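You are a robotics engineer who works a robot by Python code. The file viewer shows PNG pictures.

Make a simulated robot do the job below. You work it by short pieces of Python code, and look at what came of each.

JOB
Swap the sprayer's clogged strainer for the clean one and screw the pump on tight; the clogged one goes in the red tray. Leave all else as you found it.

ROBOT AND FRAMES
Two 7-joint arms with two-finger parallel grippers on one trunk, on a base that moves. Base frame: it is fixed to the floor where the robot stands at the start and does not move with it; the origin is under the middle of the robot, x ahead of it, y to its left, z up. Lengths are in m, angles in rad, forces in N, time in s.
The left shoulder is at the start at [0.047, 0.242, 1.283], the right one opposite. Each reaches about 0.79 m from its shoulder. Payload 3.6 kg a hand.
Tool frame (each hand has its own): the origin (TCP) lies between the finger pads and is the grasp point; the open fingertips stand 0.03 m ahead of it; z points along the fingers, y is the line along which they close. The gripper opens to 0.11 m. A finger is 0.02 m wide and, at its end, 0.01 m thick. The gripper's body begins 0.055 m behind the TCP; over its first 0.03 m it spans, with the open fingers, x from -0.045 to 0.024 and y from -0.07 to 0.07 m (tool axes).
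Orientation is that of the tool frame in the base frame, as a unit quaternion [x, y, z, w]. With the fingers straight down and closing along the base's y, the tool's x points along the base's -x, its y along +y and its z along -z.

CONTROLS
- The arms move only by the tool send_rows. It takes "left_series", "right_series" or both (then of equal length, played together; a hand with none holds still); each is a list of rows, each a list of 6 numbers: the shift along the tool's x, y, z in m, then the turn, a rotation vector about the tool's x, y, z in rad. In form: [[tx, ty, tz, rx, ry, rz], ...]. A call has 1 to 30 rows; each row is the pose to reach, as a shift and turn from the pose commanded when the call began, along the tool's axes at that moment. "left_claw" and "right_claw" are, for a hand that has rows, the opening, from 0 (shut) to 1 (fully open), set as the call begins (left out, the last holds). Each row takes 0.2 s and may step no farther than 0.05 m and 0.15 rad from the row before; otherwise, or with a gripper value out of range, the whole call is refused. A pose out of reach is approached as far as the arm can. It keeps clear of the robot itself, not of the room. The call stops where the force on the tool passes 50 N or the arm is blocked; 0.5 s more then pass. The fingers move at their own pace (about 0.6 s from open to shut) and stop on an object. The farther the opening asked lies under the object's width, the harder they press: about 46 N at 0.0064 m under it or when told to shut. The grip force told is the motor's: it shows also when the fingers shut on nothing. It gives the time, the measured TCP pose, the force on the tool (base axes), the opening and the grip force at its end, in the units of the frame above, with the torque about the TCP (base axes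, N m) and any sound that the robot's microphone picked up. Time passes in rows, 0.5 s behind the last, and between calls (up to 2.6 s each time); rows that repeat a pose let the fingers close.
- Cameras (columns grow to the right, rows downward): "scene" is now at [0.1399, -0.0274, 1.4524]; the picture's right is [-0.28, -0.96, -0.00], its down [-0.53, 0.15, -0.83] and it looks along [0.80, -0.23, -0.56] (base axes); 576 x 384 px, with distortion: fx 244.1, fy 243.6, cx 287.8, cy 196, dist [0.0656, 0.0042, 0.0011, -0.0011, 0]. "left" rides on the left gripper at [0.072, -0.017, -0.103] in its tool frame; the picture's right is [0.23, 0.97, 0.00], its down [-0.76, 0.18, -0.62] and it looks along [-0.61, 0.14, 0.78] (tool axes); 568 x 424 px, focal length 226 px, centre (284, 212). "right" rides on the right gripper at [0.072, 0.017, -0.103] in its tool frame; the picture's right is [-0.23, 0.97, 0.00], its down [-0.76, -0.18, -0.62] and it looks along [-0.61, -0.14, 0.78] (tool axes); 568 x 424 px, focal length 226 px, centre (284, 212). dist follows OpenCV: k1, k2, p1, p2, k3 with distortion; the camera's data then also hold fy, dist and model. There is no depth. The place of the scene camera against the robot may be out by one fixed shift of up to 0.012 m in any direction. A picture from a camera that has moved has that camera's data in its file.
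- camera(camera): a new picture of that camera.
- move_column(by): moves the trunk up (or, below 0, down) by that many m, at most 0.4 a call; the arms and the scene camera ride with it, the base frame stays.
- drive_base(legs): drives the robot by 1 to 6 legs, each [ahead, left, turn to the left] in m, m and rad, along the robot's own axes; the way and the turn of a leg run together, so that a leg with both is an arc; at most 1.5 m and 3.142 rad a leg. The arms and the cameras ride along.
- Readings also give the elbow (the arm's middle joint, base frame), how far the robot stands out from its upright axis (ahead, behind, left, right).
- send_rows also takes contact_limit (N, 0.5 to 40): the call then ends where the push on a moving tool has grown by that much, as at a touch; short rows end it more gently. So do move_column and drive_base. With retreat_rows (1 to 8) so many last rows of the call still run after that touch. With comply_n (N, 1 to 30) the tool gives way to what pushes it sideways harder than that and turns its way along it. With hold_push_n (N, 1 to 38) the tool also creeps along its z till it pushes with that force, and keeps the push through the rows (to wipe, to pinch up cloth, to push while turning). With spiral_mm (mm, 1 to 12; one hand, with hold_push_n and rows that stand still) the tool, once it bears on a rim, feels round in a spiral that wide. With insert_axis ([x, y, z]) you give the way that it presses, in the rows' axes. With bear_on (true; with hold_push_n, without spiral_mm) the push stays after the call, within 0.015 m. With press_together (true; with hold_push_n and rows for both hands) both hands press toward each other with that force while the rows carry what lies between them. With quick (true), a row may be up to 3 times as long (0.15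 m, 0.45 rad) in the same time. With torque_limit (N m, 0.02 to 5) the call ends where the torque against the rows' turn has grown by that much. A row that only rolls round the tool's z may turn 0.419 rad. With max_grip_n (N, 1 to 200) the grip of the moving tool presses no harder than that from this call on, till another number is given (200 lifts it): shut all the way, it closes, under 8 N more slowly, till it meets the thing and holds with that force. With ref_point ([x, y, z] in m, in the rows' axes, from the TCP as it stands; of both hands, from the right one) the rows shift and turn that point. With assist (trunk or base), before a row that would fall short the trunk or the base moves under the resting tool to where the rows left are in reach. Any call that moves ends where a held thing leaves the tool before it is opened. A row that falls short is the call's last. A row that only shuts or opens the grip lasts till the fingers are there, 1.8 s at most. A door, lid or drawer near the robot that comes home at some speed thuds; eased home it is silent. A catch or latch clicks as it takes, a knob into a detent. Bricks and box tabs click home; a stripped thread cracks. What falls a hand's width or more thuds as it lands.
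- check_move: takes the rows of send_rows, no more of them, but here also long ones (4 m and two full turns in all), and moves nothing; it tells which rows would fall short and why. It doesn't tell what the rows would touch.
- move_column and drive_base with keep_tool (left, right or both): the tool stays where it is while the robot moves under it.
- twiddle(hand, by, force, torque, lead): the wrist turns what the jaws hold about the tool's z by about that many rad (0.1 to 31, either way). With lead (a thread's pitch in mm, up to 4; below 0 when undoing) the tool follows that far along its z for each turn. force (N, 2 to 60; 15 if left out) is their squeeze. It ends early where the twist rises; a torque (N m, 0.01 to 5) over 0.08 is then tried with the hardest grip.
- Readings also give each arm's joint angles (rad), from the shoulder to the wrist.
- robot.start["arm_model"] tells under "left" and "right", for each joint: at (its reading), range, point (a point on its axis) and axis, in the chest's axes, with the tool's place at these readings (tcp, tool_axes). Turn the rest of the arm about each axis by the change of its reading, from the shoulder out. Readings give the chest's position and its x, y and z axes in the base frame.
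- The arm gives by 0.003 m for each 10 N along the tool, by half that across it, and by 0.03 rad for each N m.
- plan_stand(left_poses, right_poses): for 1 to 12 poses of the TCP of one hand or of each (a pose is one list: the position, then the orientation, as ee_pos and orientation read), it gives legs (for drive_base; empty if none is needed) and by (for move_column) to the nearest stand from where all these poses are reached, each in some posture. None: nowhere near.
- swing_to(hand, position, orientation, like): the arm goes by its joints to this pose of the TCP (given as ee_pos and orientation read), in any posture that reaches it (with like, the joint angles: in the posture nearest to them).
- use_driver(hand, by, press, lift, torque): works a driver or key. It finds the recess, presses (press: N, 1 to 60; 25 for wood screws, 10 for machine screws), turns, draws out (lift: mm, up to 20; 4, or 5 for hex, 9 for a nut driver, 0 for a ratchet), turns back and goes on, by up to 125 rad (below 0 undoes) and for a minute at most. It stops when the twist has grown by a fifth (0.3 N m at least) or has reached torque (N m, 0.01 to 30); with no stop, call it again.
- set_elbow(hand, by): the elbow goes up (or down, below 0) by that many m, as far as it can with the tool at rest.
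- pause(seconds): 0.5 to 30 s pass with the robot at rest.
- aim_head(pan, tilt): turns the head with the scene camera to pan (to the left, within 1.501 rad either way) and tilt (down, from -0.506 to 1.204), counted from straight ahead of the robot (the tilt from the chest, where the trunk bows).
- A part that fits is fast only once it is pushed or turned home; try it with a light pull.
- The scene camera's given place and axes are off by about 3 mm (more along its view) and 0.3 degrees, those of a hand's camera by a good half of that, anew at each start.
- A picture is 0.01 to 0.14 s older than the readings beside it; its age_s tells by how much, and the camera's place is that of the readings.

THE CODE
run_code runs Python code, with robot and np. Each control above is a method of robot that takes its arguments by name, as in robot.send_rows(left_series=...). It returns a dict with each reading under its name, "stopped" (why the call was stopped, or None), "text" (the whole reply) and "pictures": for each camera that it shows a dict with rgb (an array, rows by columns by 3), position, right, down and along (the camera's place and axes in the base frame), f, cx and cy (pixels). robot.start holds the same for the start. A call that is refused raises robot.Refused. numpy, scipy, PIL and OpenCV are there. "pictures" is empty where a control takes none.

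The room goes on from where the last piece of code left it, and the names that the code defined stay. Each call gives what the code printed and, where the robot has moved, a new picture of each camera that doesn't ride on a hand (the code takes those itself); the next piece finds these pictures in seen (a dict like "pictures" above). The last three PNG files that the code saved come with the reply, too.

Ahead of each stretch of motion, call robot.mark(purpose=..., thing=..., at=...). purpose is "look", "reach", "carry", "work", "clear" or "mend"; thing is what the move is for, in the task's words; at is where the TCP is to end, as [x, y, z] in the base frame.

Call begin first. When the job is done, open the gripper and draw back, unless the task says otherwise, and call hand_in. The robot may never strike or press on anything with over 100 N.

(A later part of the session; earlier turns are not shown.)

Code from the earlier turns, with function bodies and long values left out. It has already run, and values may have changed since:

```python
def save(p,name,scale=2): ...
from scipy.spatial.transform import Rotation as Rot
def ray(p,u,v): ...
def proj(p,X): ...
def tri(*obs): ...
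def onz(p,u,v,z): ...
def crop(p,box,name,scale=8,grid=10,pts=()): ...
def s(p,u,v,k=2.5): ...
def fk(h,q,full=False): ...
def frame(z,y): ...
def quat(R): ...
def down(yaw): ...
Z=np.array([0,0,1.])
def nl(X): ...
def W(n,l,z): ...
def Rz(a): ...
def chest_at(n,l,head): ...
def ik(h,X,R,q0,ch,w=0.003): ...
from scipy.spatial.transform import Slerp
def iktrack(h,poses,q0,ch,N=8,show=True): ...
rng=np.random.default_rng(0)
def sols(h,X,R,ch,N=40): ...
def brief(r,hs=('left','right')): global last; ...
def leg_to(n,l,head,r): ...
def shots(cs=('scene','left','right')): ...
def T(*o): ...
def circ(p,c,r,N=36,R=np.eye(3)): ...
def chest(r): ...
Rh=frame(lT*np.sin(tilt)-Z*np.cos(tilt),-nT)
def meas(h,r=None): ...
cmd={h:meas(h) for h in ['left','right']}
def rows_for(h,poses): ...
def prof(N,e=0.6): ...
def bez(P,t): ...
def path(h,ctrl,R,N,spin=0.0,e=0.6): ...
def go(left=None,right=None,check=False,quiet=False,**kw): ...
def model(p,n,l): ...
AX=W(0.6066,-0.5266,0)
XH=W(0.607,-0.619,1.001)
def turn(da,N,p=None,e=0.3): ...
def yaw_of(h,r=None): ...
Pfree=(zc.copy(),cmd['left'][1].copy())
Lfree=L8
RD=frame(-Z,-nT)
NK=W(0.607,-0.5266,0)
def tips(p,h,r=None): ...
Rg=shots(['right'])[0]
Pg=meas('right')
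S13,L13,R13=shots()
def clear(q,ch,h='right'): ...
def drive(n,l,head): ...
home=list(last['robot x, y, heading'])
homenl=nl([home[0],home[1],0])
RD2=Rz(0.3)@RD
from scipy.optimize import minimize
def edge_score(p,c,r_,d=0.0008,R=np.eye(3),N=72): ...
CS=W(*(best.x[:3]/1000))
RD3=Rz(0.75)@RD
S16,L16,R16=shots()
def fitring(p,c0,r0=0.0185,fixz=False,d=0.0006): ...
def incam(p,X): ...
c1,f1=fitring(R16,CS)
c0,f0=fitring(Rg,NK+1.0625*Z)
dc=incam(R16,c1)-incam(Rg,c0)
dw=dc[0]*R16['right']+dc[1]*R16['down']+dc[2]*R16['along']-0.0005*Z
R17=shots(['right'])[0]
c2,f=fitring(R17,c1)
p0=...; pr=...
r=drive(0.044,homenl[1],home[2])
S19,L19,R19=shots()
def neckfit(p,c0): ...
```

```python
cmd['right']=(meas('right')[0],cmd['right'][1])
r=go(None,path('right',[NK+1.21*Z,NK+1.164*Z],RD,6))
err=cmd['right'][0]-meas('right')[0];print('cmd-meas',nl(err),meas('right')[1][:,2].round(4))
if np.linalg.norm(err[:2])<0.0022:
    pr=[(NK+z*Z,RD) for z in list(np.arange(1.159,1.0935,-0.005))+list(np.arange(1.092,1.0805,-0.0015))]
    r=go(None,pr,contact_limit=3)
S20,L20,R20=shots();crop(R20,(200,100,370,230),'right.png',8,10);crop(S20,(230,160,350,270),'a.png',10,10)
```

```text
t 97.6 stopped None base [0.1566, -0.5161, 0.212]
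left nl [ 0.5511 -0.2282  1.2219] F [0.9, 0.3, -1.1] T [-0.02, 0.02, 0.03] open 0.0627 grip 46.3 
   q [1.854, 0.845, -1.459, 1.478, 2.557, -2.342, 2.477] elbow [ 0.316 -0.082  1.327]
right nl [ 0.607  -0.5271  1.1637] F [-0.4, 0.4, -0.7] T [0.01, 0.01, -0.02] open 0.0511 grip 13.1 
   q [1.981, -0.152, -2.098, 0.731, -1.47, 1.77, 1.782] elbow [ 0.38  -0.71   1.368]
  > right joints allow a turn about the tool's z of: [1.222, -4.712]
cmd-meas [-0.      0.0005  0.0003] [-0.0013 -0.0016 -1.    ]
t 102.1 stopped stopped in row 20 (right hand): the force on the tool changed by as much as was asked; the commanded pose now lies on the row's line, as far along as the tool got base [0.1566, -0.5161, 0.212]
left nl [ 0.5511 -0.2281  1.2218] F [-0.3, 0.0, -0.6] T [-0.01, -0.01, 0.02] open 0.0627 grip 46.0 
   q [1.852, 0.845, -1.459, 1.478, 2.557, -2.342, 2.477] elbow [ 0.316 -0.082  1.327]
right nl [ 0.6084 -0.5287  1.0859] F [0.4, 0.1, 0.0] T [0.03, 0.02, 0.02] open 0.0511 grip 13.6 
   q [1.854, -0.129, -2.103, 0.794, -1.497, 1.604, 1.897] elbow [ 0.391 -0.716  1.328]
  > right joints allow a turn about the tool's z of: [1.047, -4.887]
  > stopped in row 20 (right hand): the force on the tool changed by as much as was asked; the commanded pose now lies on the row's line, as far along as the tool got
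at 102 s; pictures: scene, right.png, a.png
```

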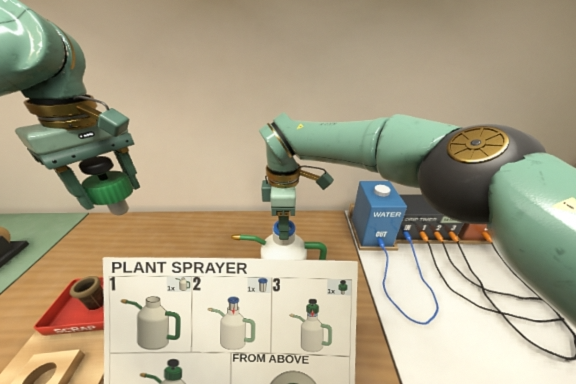

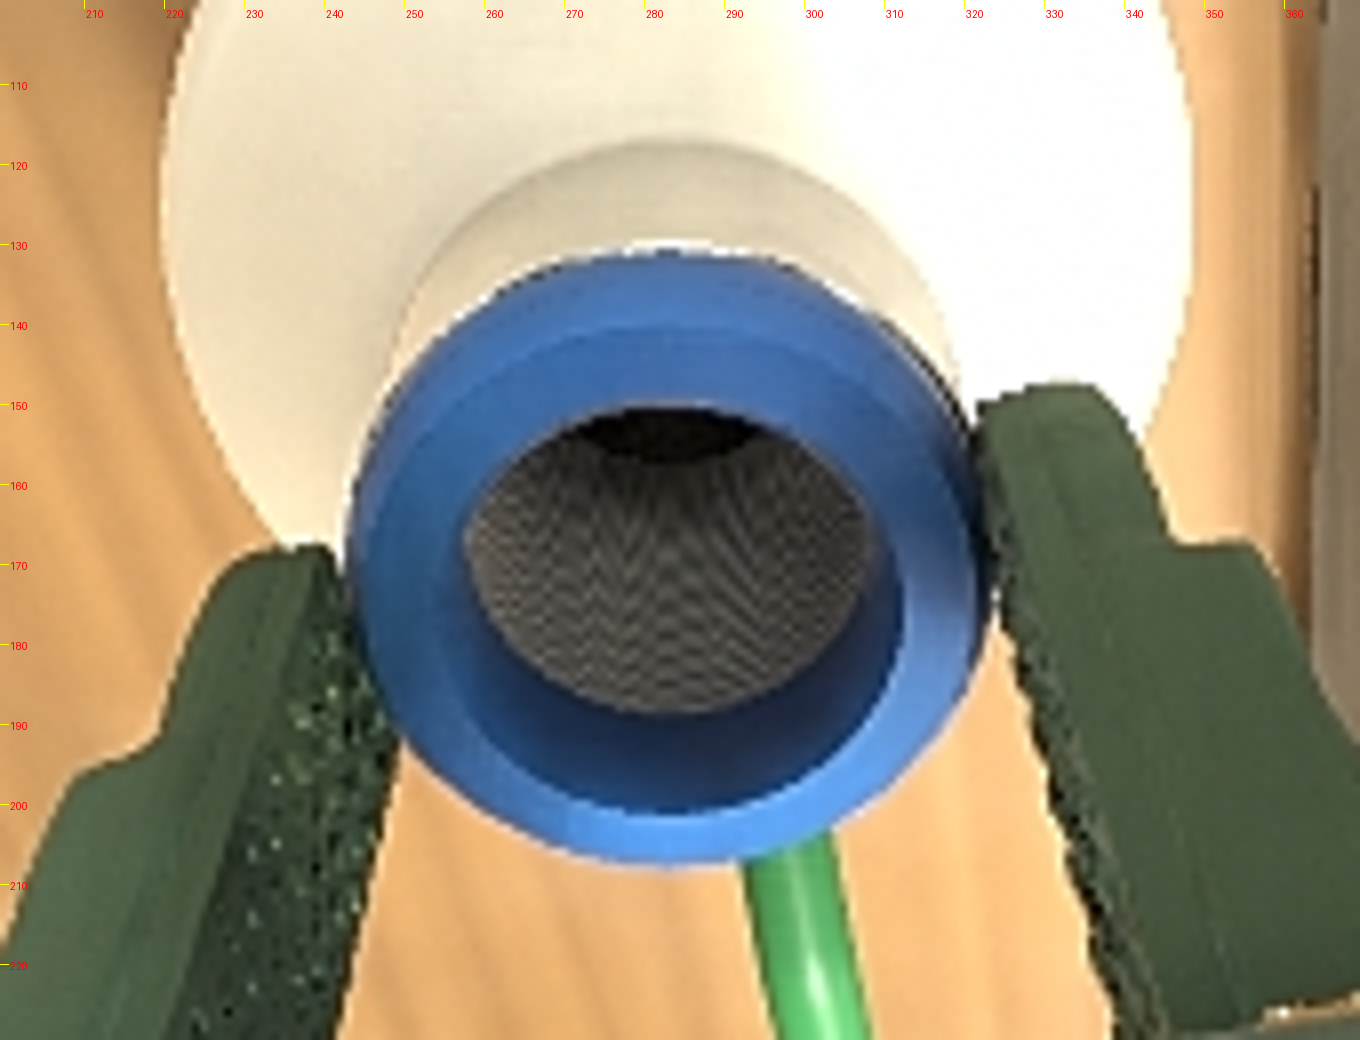

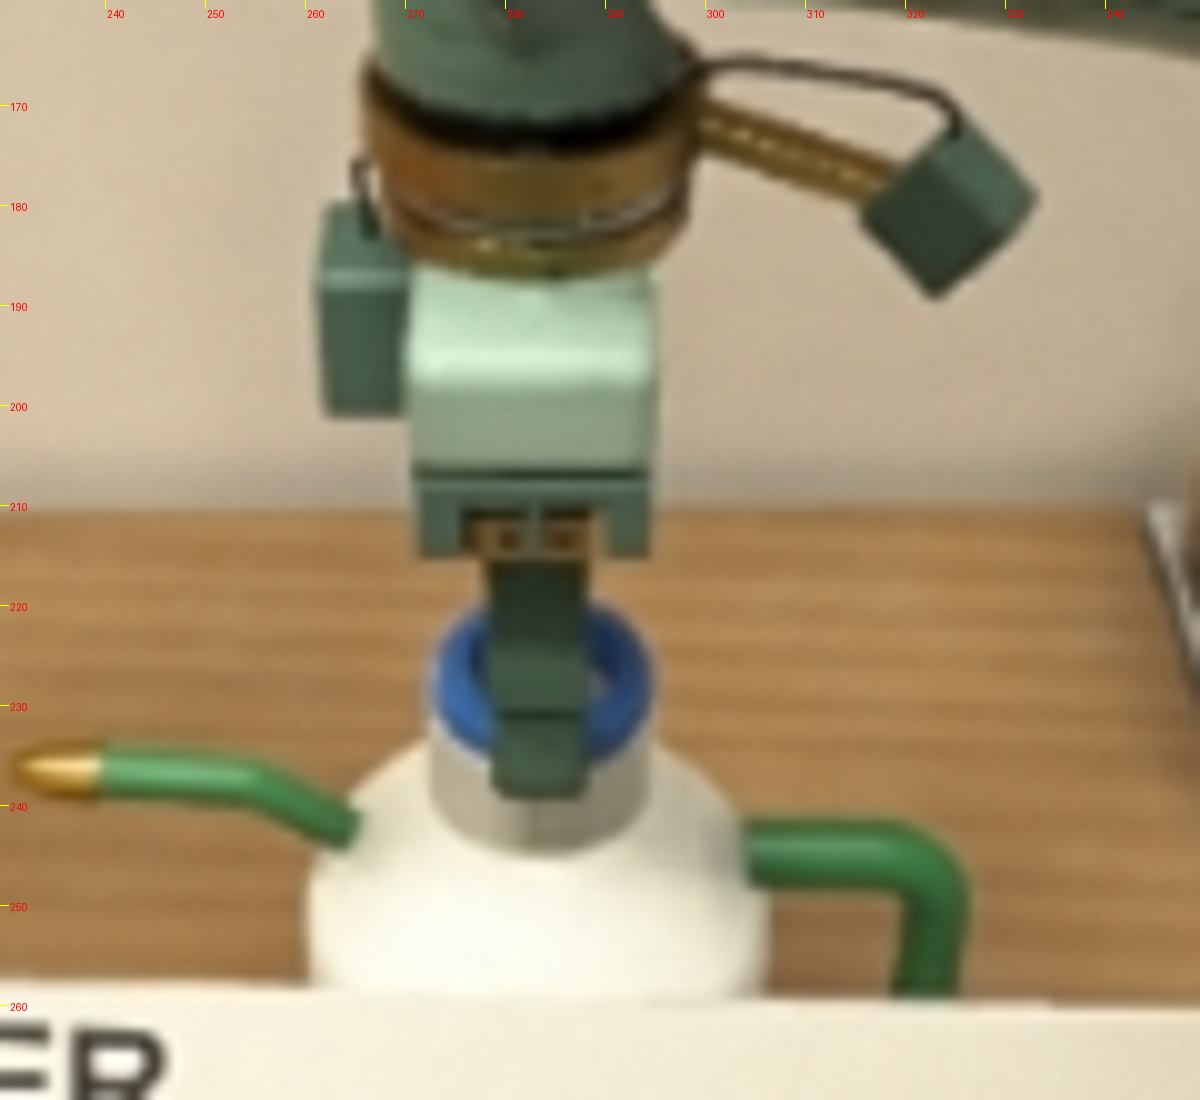

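```python
cmd['right']=(W(0.6075,-0.5275,meas('right')[0][2]),RD)
cmd['left']=(meas('left')[0]-0.001*Z,cmd['left'][1])
Xpre=XH-0.055*Rh[:,2]+0.02*Z
robot.mark(purpose='reach',thing='sprayer handle',at=list(XH))
pr=[cmd['right']]*3+path('right',[W(0.607,-0.527,1.15),W(0.607,-0.65,1.14),Xpre],Rh,12)
pl=[cmd['left']]*9+path('left',[W(0.606,-0.49,1.22),AX+1.15*Z],Pfree[1],12)
pr=pr+[pr[-1]]*(len(pl)-len(pr))
r=go(pl,pr,right_claw=0.66)
for h in cmd: print(h,'cmd-meas',nl(cmd[h][0]-meas(h)[0]),nl(meas(h)[1][:,2]))
S21,L21,R21=shots()
pts=[]
for z in [1.026,1.052,1.062]: pts+=circ(R21,NK+z*Z,0.026)
crop(R21,(250,160,350,240),'right.png',12,10,pts);crop(S21,(230,160,350,270),'a.png',10,10)
crop(L21,(220,60,350,180),'left.png',8,10,circ(L21,NK+1.026*Z,0.027)+circ(L21,NK+1.0615*Z,0.0185))
```

```text
t 107.0 stopped None base [0.1566, -0.5161, 0.212]
left nl [ 0.6044 -0.528   1.1502] F [0.5, 0.7, -0.7] T [0.02, 0.0, 0.03] open 0.0627 grip 46.5 
   q [1.726, 0.005, -1.487, 0.887, 2.286, -2.08, 2.541] elbow [ 0.401 -0.326  1.309]
right nl [ 0.6077 -0.6646  1.0556] F [-0.7, -0.6, 0.3] T [0.01, 0.0, 0.0] open 0.0722 grip 0.1 
   q [1.449, 0.642, -1.604, 1.189, -1.031, 1.175, 1.429] elbow [ 0.351 -0.943  1.228]
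  > left joints allow a turn about the tool's z of: [5.934, -0.698]
  > right joints allow a turn about the tool's z of: [2.094, -4.363]
left cmd-meas [ 0.0022  0.0014 -0.0002] [-0.0026  0.0012 -1.    ]
right cmd-meas [-0.0007  0.0009 -0.0026] [ 0.0058  0.8116 -0.5842]
at 107 s; pictures: scene, right.png, a.png, left.png
```

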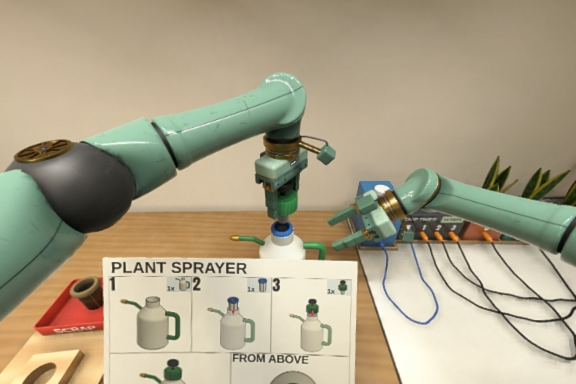

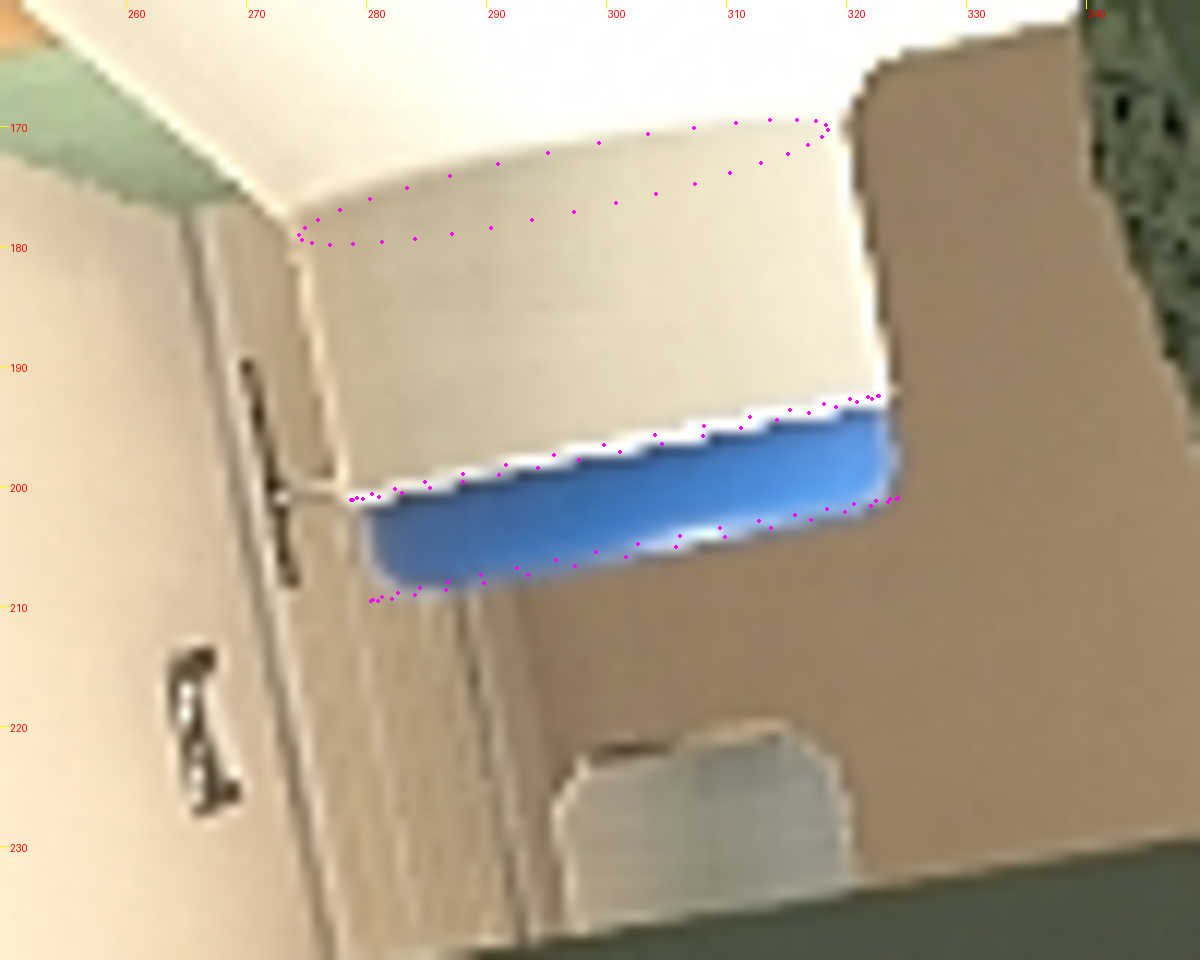

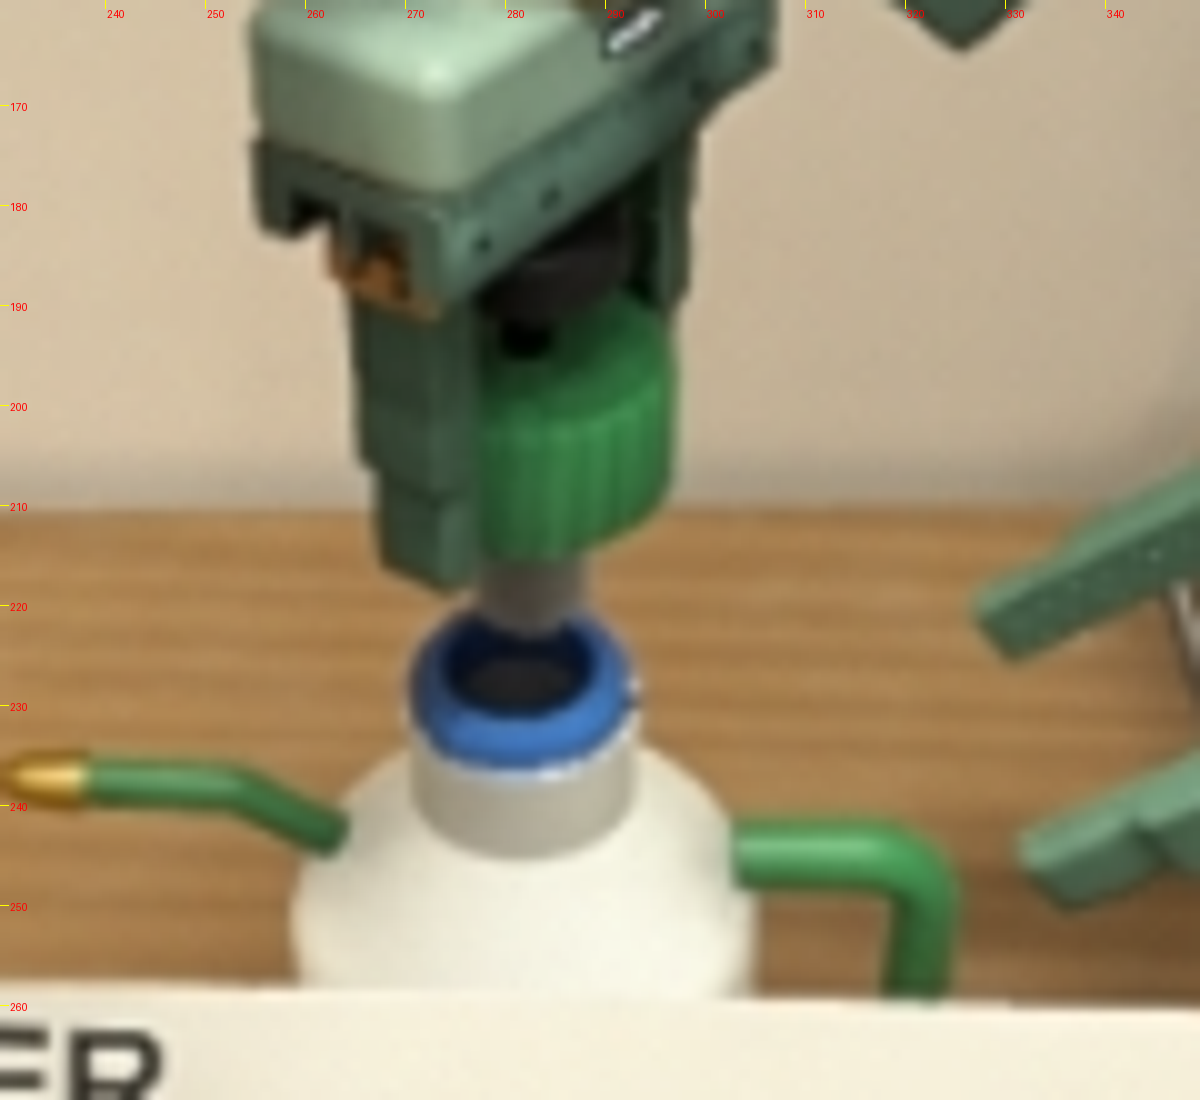

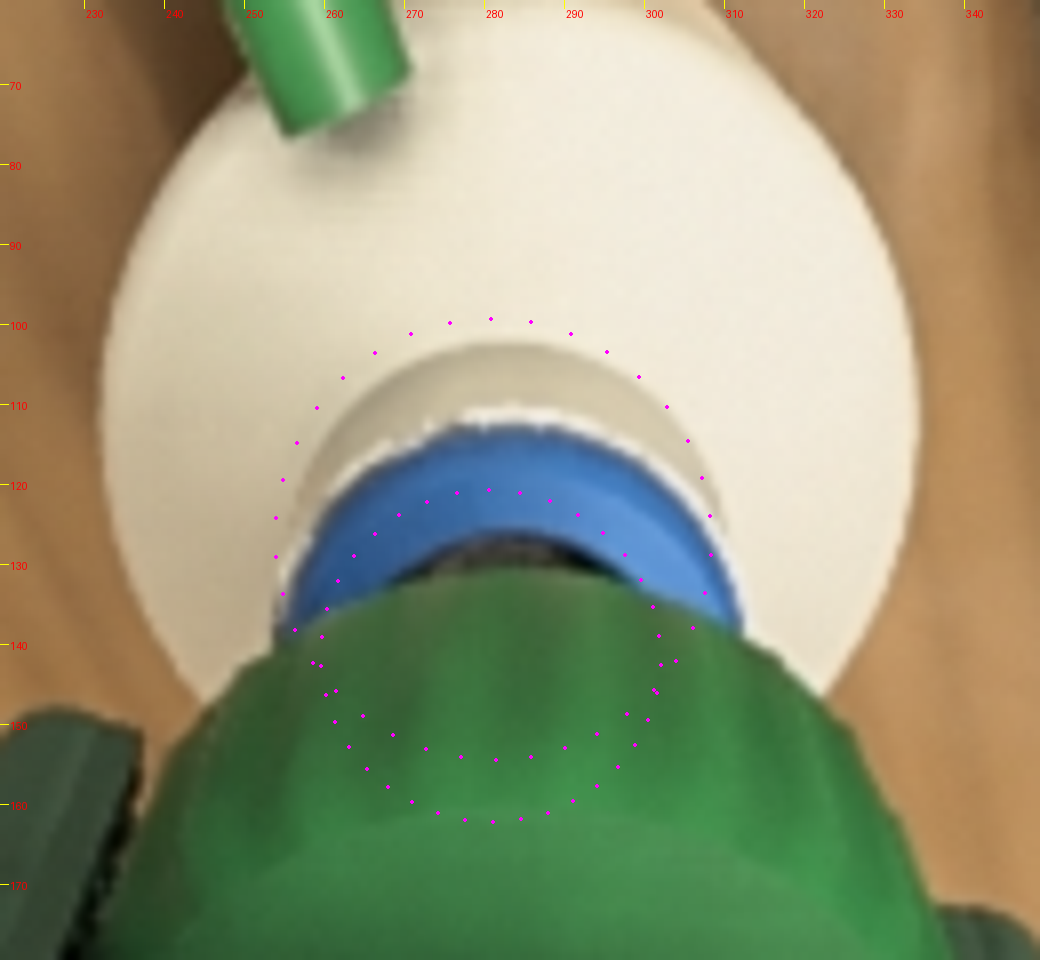

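```python
cmd['left']=(meas('left')[0],cmd['left'][1]);cmd['right']=(cmd['right'][0]+0.001*Z,cmd['right'][1])
AX2=W(0.6071,-0.5262,0)
robot.mark(purpose='carry',thing='pump',at=list(AX2+1.074*Z))
r=go(path('left',[AX2+1.145*Z,AX2+1.13*Z,AX2+1.094*Z],None,8),path('right',[XH-0.03*Rh[:,2],XH],None,8),right_claw=0.4,max_grip_n=200)
for h in cmd: print(h,'cmd-meas',nl(cmd[h][0]-meas(h)[0]),nl(meas(h)[1][:,2]))
if r['stopped'] is None and np.linalg.norm(r['right_contact_force'])<3:
    r=go(None,[cmd['right']]*2,right_claw=0)
S22,L22,R22=shots()
crop(S22,(230,160,350,270),'a.png',10,10)
crop(L22,(220,60,350,180),'left.png',8,10,circ(L22,NK+1.026*Z,0.027))
crop(Lfree,(220,60,350,180),'b.png',8,10,circ(Lfree,NK+1.026*Z,0.027))
```

```text
t 109.1 stopped None base [0.1566, -0.5161, 0.212]
left nl [ 0.6081 -0.5257  1.0947] F [0.5, -0.5, -1.2] T [-0.02, 0.04, 0.03] open 0.0627 grip 46.4 
   q [1.625, 0.014, -1.501, 0.897, 2.157, -1.969, 2.477] elbow [ 0.403 -0.32   1.275]
right nl [ 0.6054 -0.6193  1.0014] F [0.2, -0.8, 0.3] T [0.0, 0.02, -0.01] open 0.0441 grip 0.1 
   q [1.349, 0.515, -1.6, 1.101, -1.026, 1.073, 1.422] elbow [ 0.361 -0.908  1.198]
  > left joints allow a turn about the tool's z of: [5.585, -0.873]
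  > right joints allow a turn about the tool's z of: [2.094, -4.363]
left cmd-meas [-0.001  -0.0005 -0.0007] [-0.0037 -0.0014 -1.    ]
right cmd-meas [ 0.0016  0.0003 -0.0004] [ 0.0051  0.8106 -0.5855]
t 109.8 stopped None base [0.1566, -0.5161, 0.212]
left nl [ 0.6076 -0.5258  1.0949] F [-1.0, 0.8, -1.1] T [-0.06, 0.03, -0.02] open 0.0627 grip 45.3 
   q [1.625, 0.014, -1.501, 0.901, 2.157, -1.969, 2.478] elbow [ 0.405 -0.32   1.274]
right nl [ 0.6054 -0.62    1.0015] F [0.2, -0.5, 2.3] T [0.03, 0.04, -0.01] open 0.0179 grip 46.3 
   q [1.349, 0.515, -1.6, 1.098, -1.025, 1.082, 1.412] elbow [ 0.361 -0.908  1.198]
  > left_mean force: [0.2, -0.11, -0.95]
  > right_mean force: [0.37, 0.03, 0.87]
  > right joints allow a turn about the tool's z of: [2.094, -4.363]
at 110 s; pictures: scene, a.png, left.png, b.png
```

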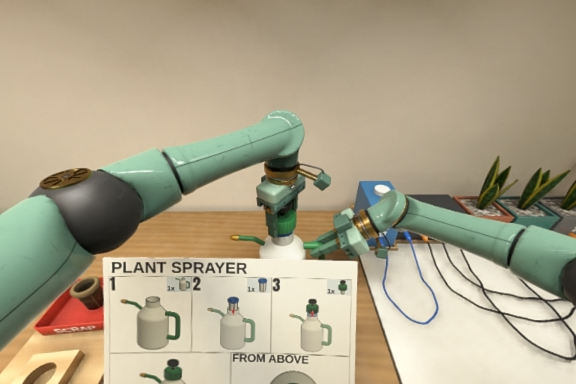

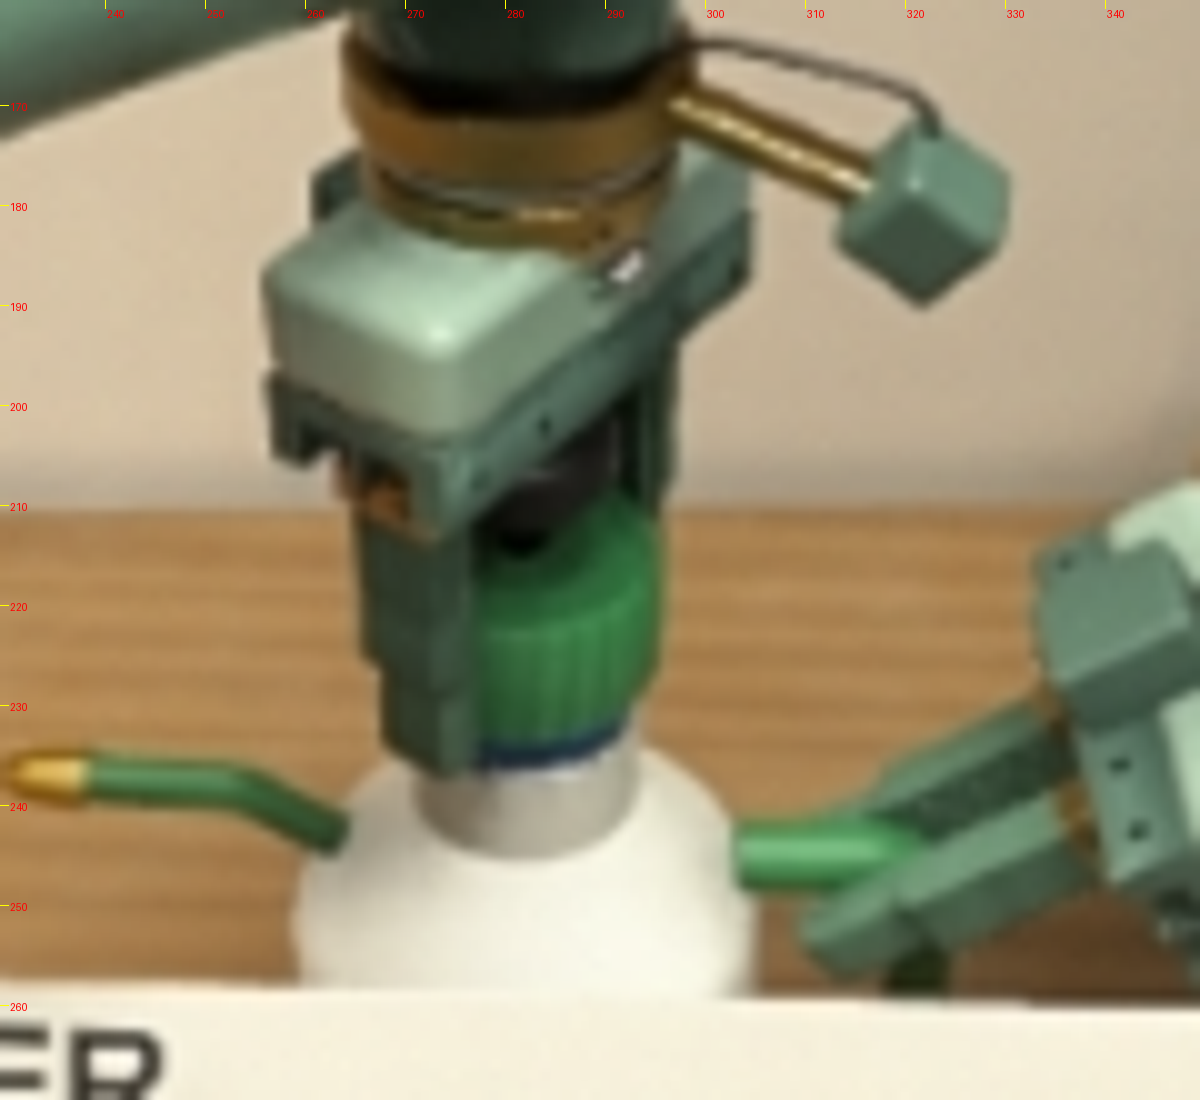

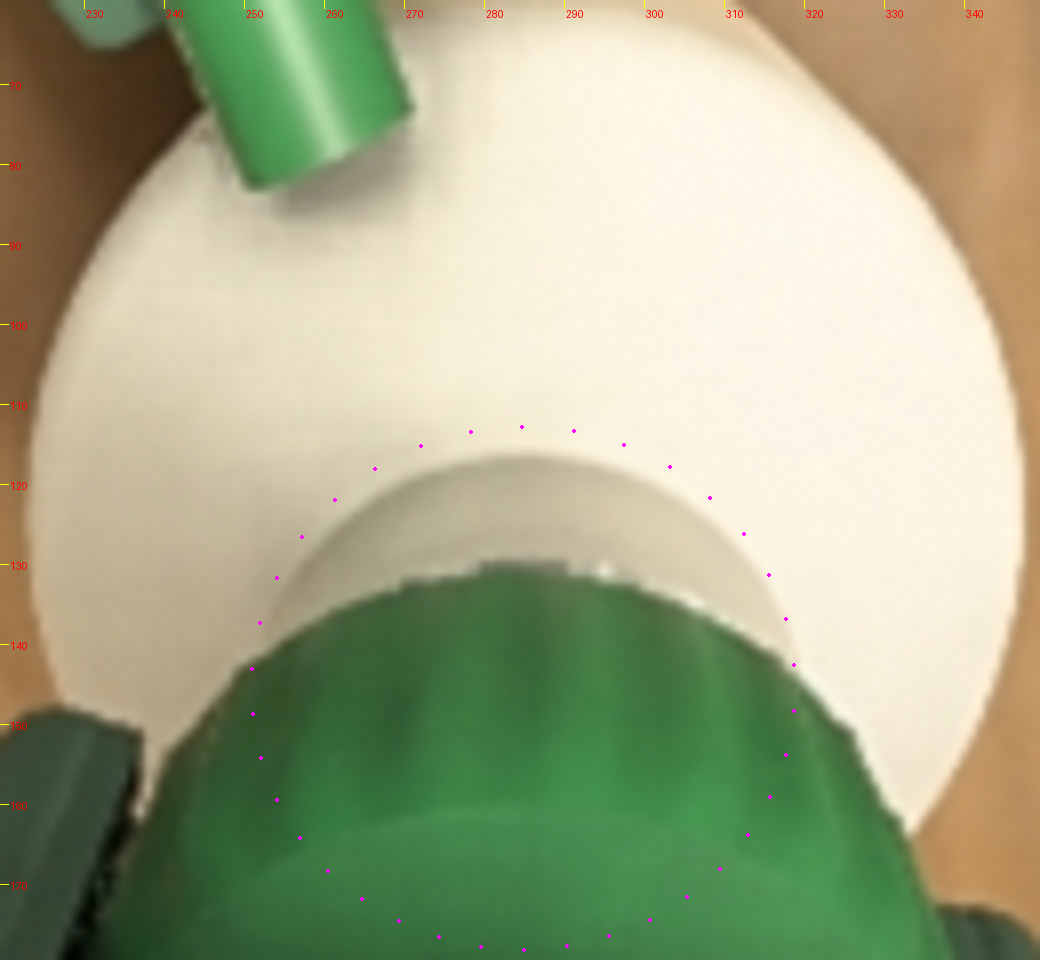

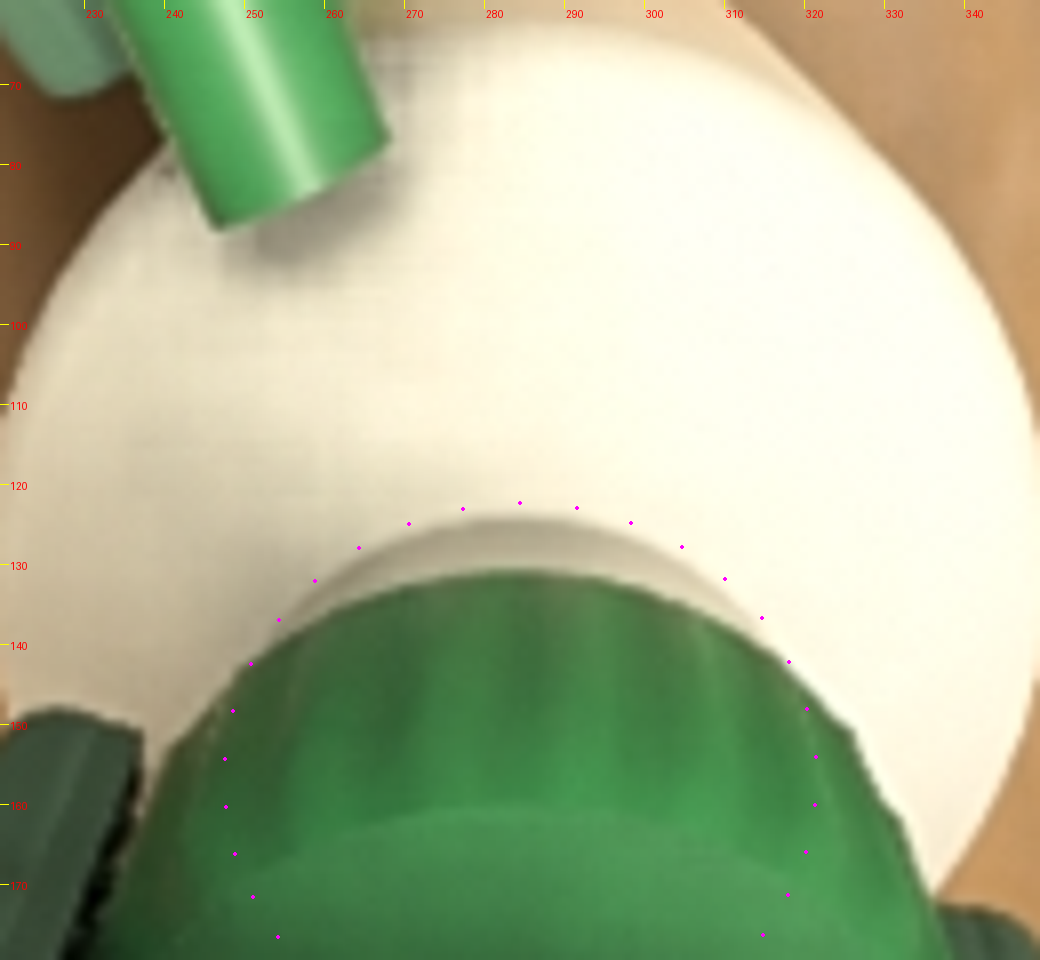

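```python
R_=cmd['left'][1]
pl=[(AX2+z*Z,R_) for z in np.arange(1.092,1.0665,-0.0018)]
r=go(pl,contact_limit=5)
S23,L23,R23=shots()
crop(S23,(230,160,350,270),'a.png',10,10)
crop(L23,(220,60,350,180),'left.png',8,10,circ(L23,NK+1.026*Z,0.027))
```

```text
t 113.2 stopped stopped in row 14 (left hand): the force on the tool changed by as much as was asked; the commanded pose now lies on the row's line, as far along as the tool got base [0.1566, -0.5161, 0.212]
left nl [ 0.607  -0.5264  1.0723] F [-0.8, -1.1, -1.7] T [0.06, 0.02, -0.02] open 0.0627 grip 46.1 
   q [1.587, 0.01, -1.508, 0.894, 2.108, -1.929, 2.454] elbow [ 0.402 -0.322  1.264]
right nl [ 0.6059 -0.6201  1.0015] F [0.0, 1.6, 2.1] T [0.04, 0.06, 0.0] open 0.018 grip 45.9 
   q [1.347, 0.513, -1.599, 1.093, -1.023, 1.082, 1.412] elbow [ 0.362 -0.91   1.194]
  > left joints allow a turn about the tool's z of: [5.585, -0.873]
  > stopped in row 14 (left hand): the force on the tool changed by as much as was asked; the commanded pose now lies on the row's line, as far along as the tool got
at 113 s; pictures: scene, a.png, left.png
```

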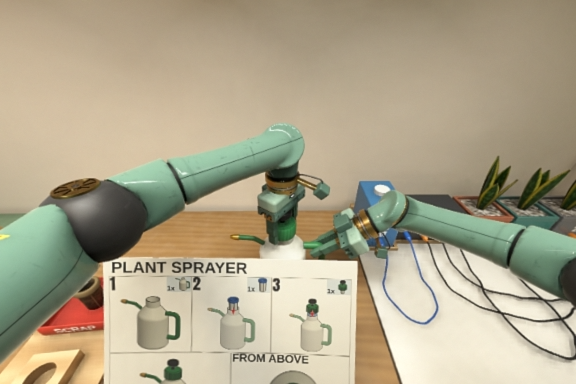

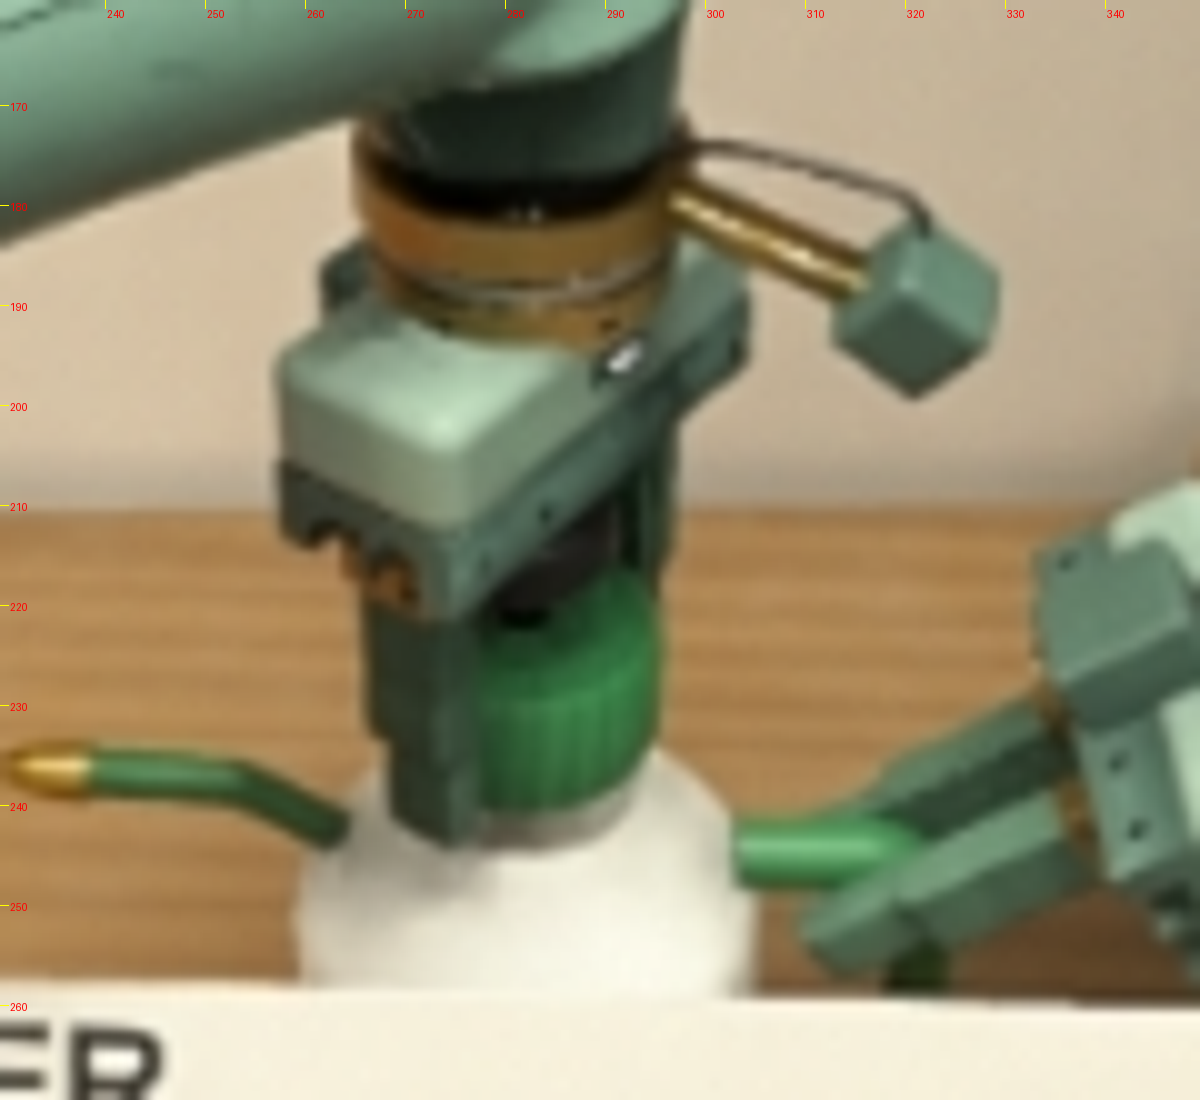

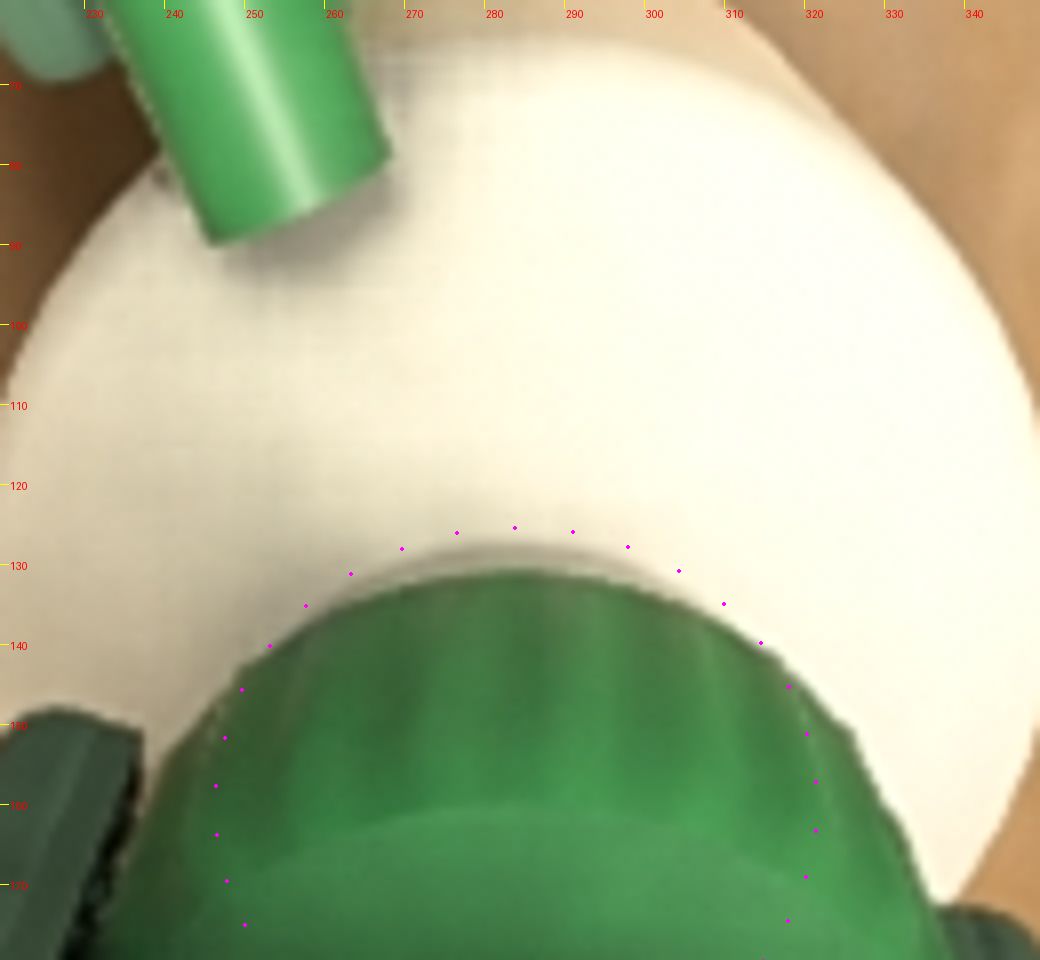

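```python
cmd['left']=(AX2+1.072*Z,R_)
robot.mark(purpose='work',thing='pump',at=list(AX2+1.061*Z))
p0=cmd['left'][0]-0.0012*Z
pl=[(p0,R_)]+[(p0-Z*0.004*5.05*t/2/np.pi,Rz(-5.05*t)@R_) for t in prof(21,0.4)]
r=go(pl,torque_limit=0.5);angon=5.05
print(yaw_of('left'),nl(cmd['left'][0]))
S24,L24,R24=shots()
crop(S24,(230,160,350,270),'a.png',10,10);save(L24,'left.png',2)
```

```text
t 117.9 stopped None base [0.1566, -0.5161, 0.213]
left nl [ 0.6077 -0.5263  1.0699] F [2.7, 0.1, 2.7] T [0.04, 0.07, 0.06] open 0.0627 grip 45.8 
   q [1.337, -0.077, -0.942, 0.895, 1.754, -2.321, -2.473] elbow [ 0.39  -0.345  1.202]
right nl [ 0.6058 -0.6201  1.0015] F [-1.3, 0.2, 2.0] T [-0.02, -0.1, 0.15] open 0.0179 grip 46.2 
   q [1.347, 0.513, -1.599, 1.093, -1.025, 1.084, 1.405] elbow [ 0.362 -0.91   1.194]
  > left joints allow a turn about the tool's z of: [0.524, -5.934]
2.391727373601673 [ 0.6071 -0.5262  1.0676]
at 118 s; pictures: scene, a.png, left.png
```

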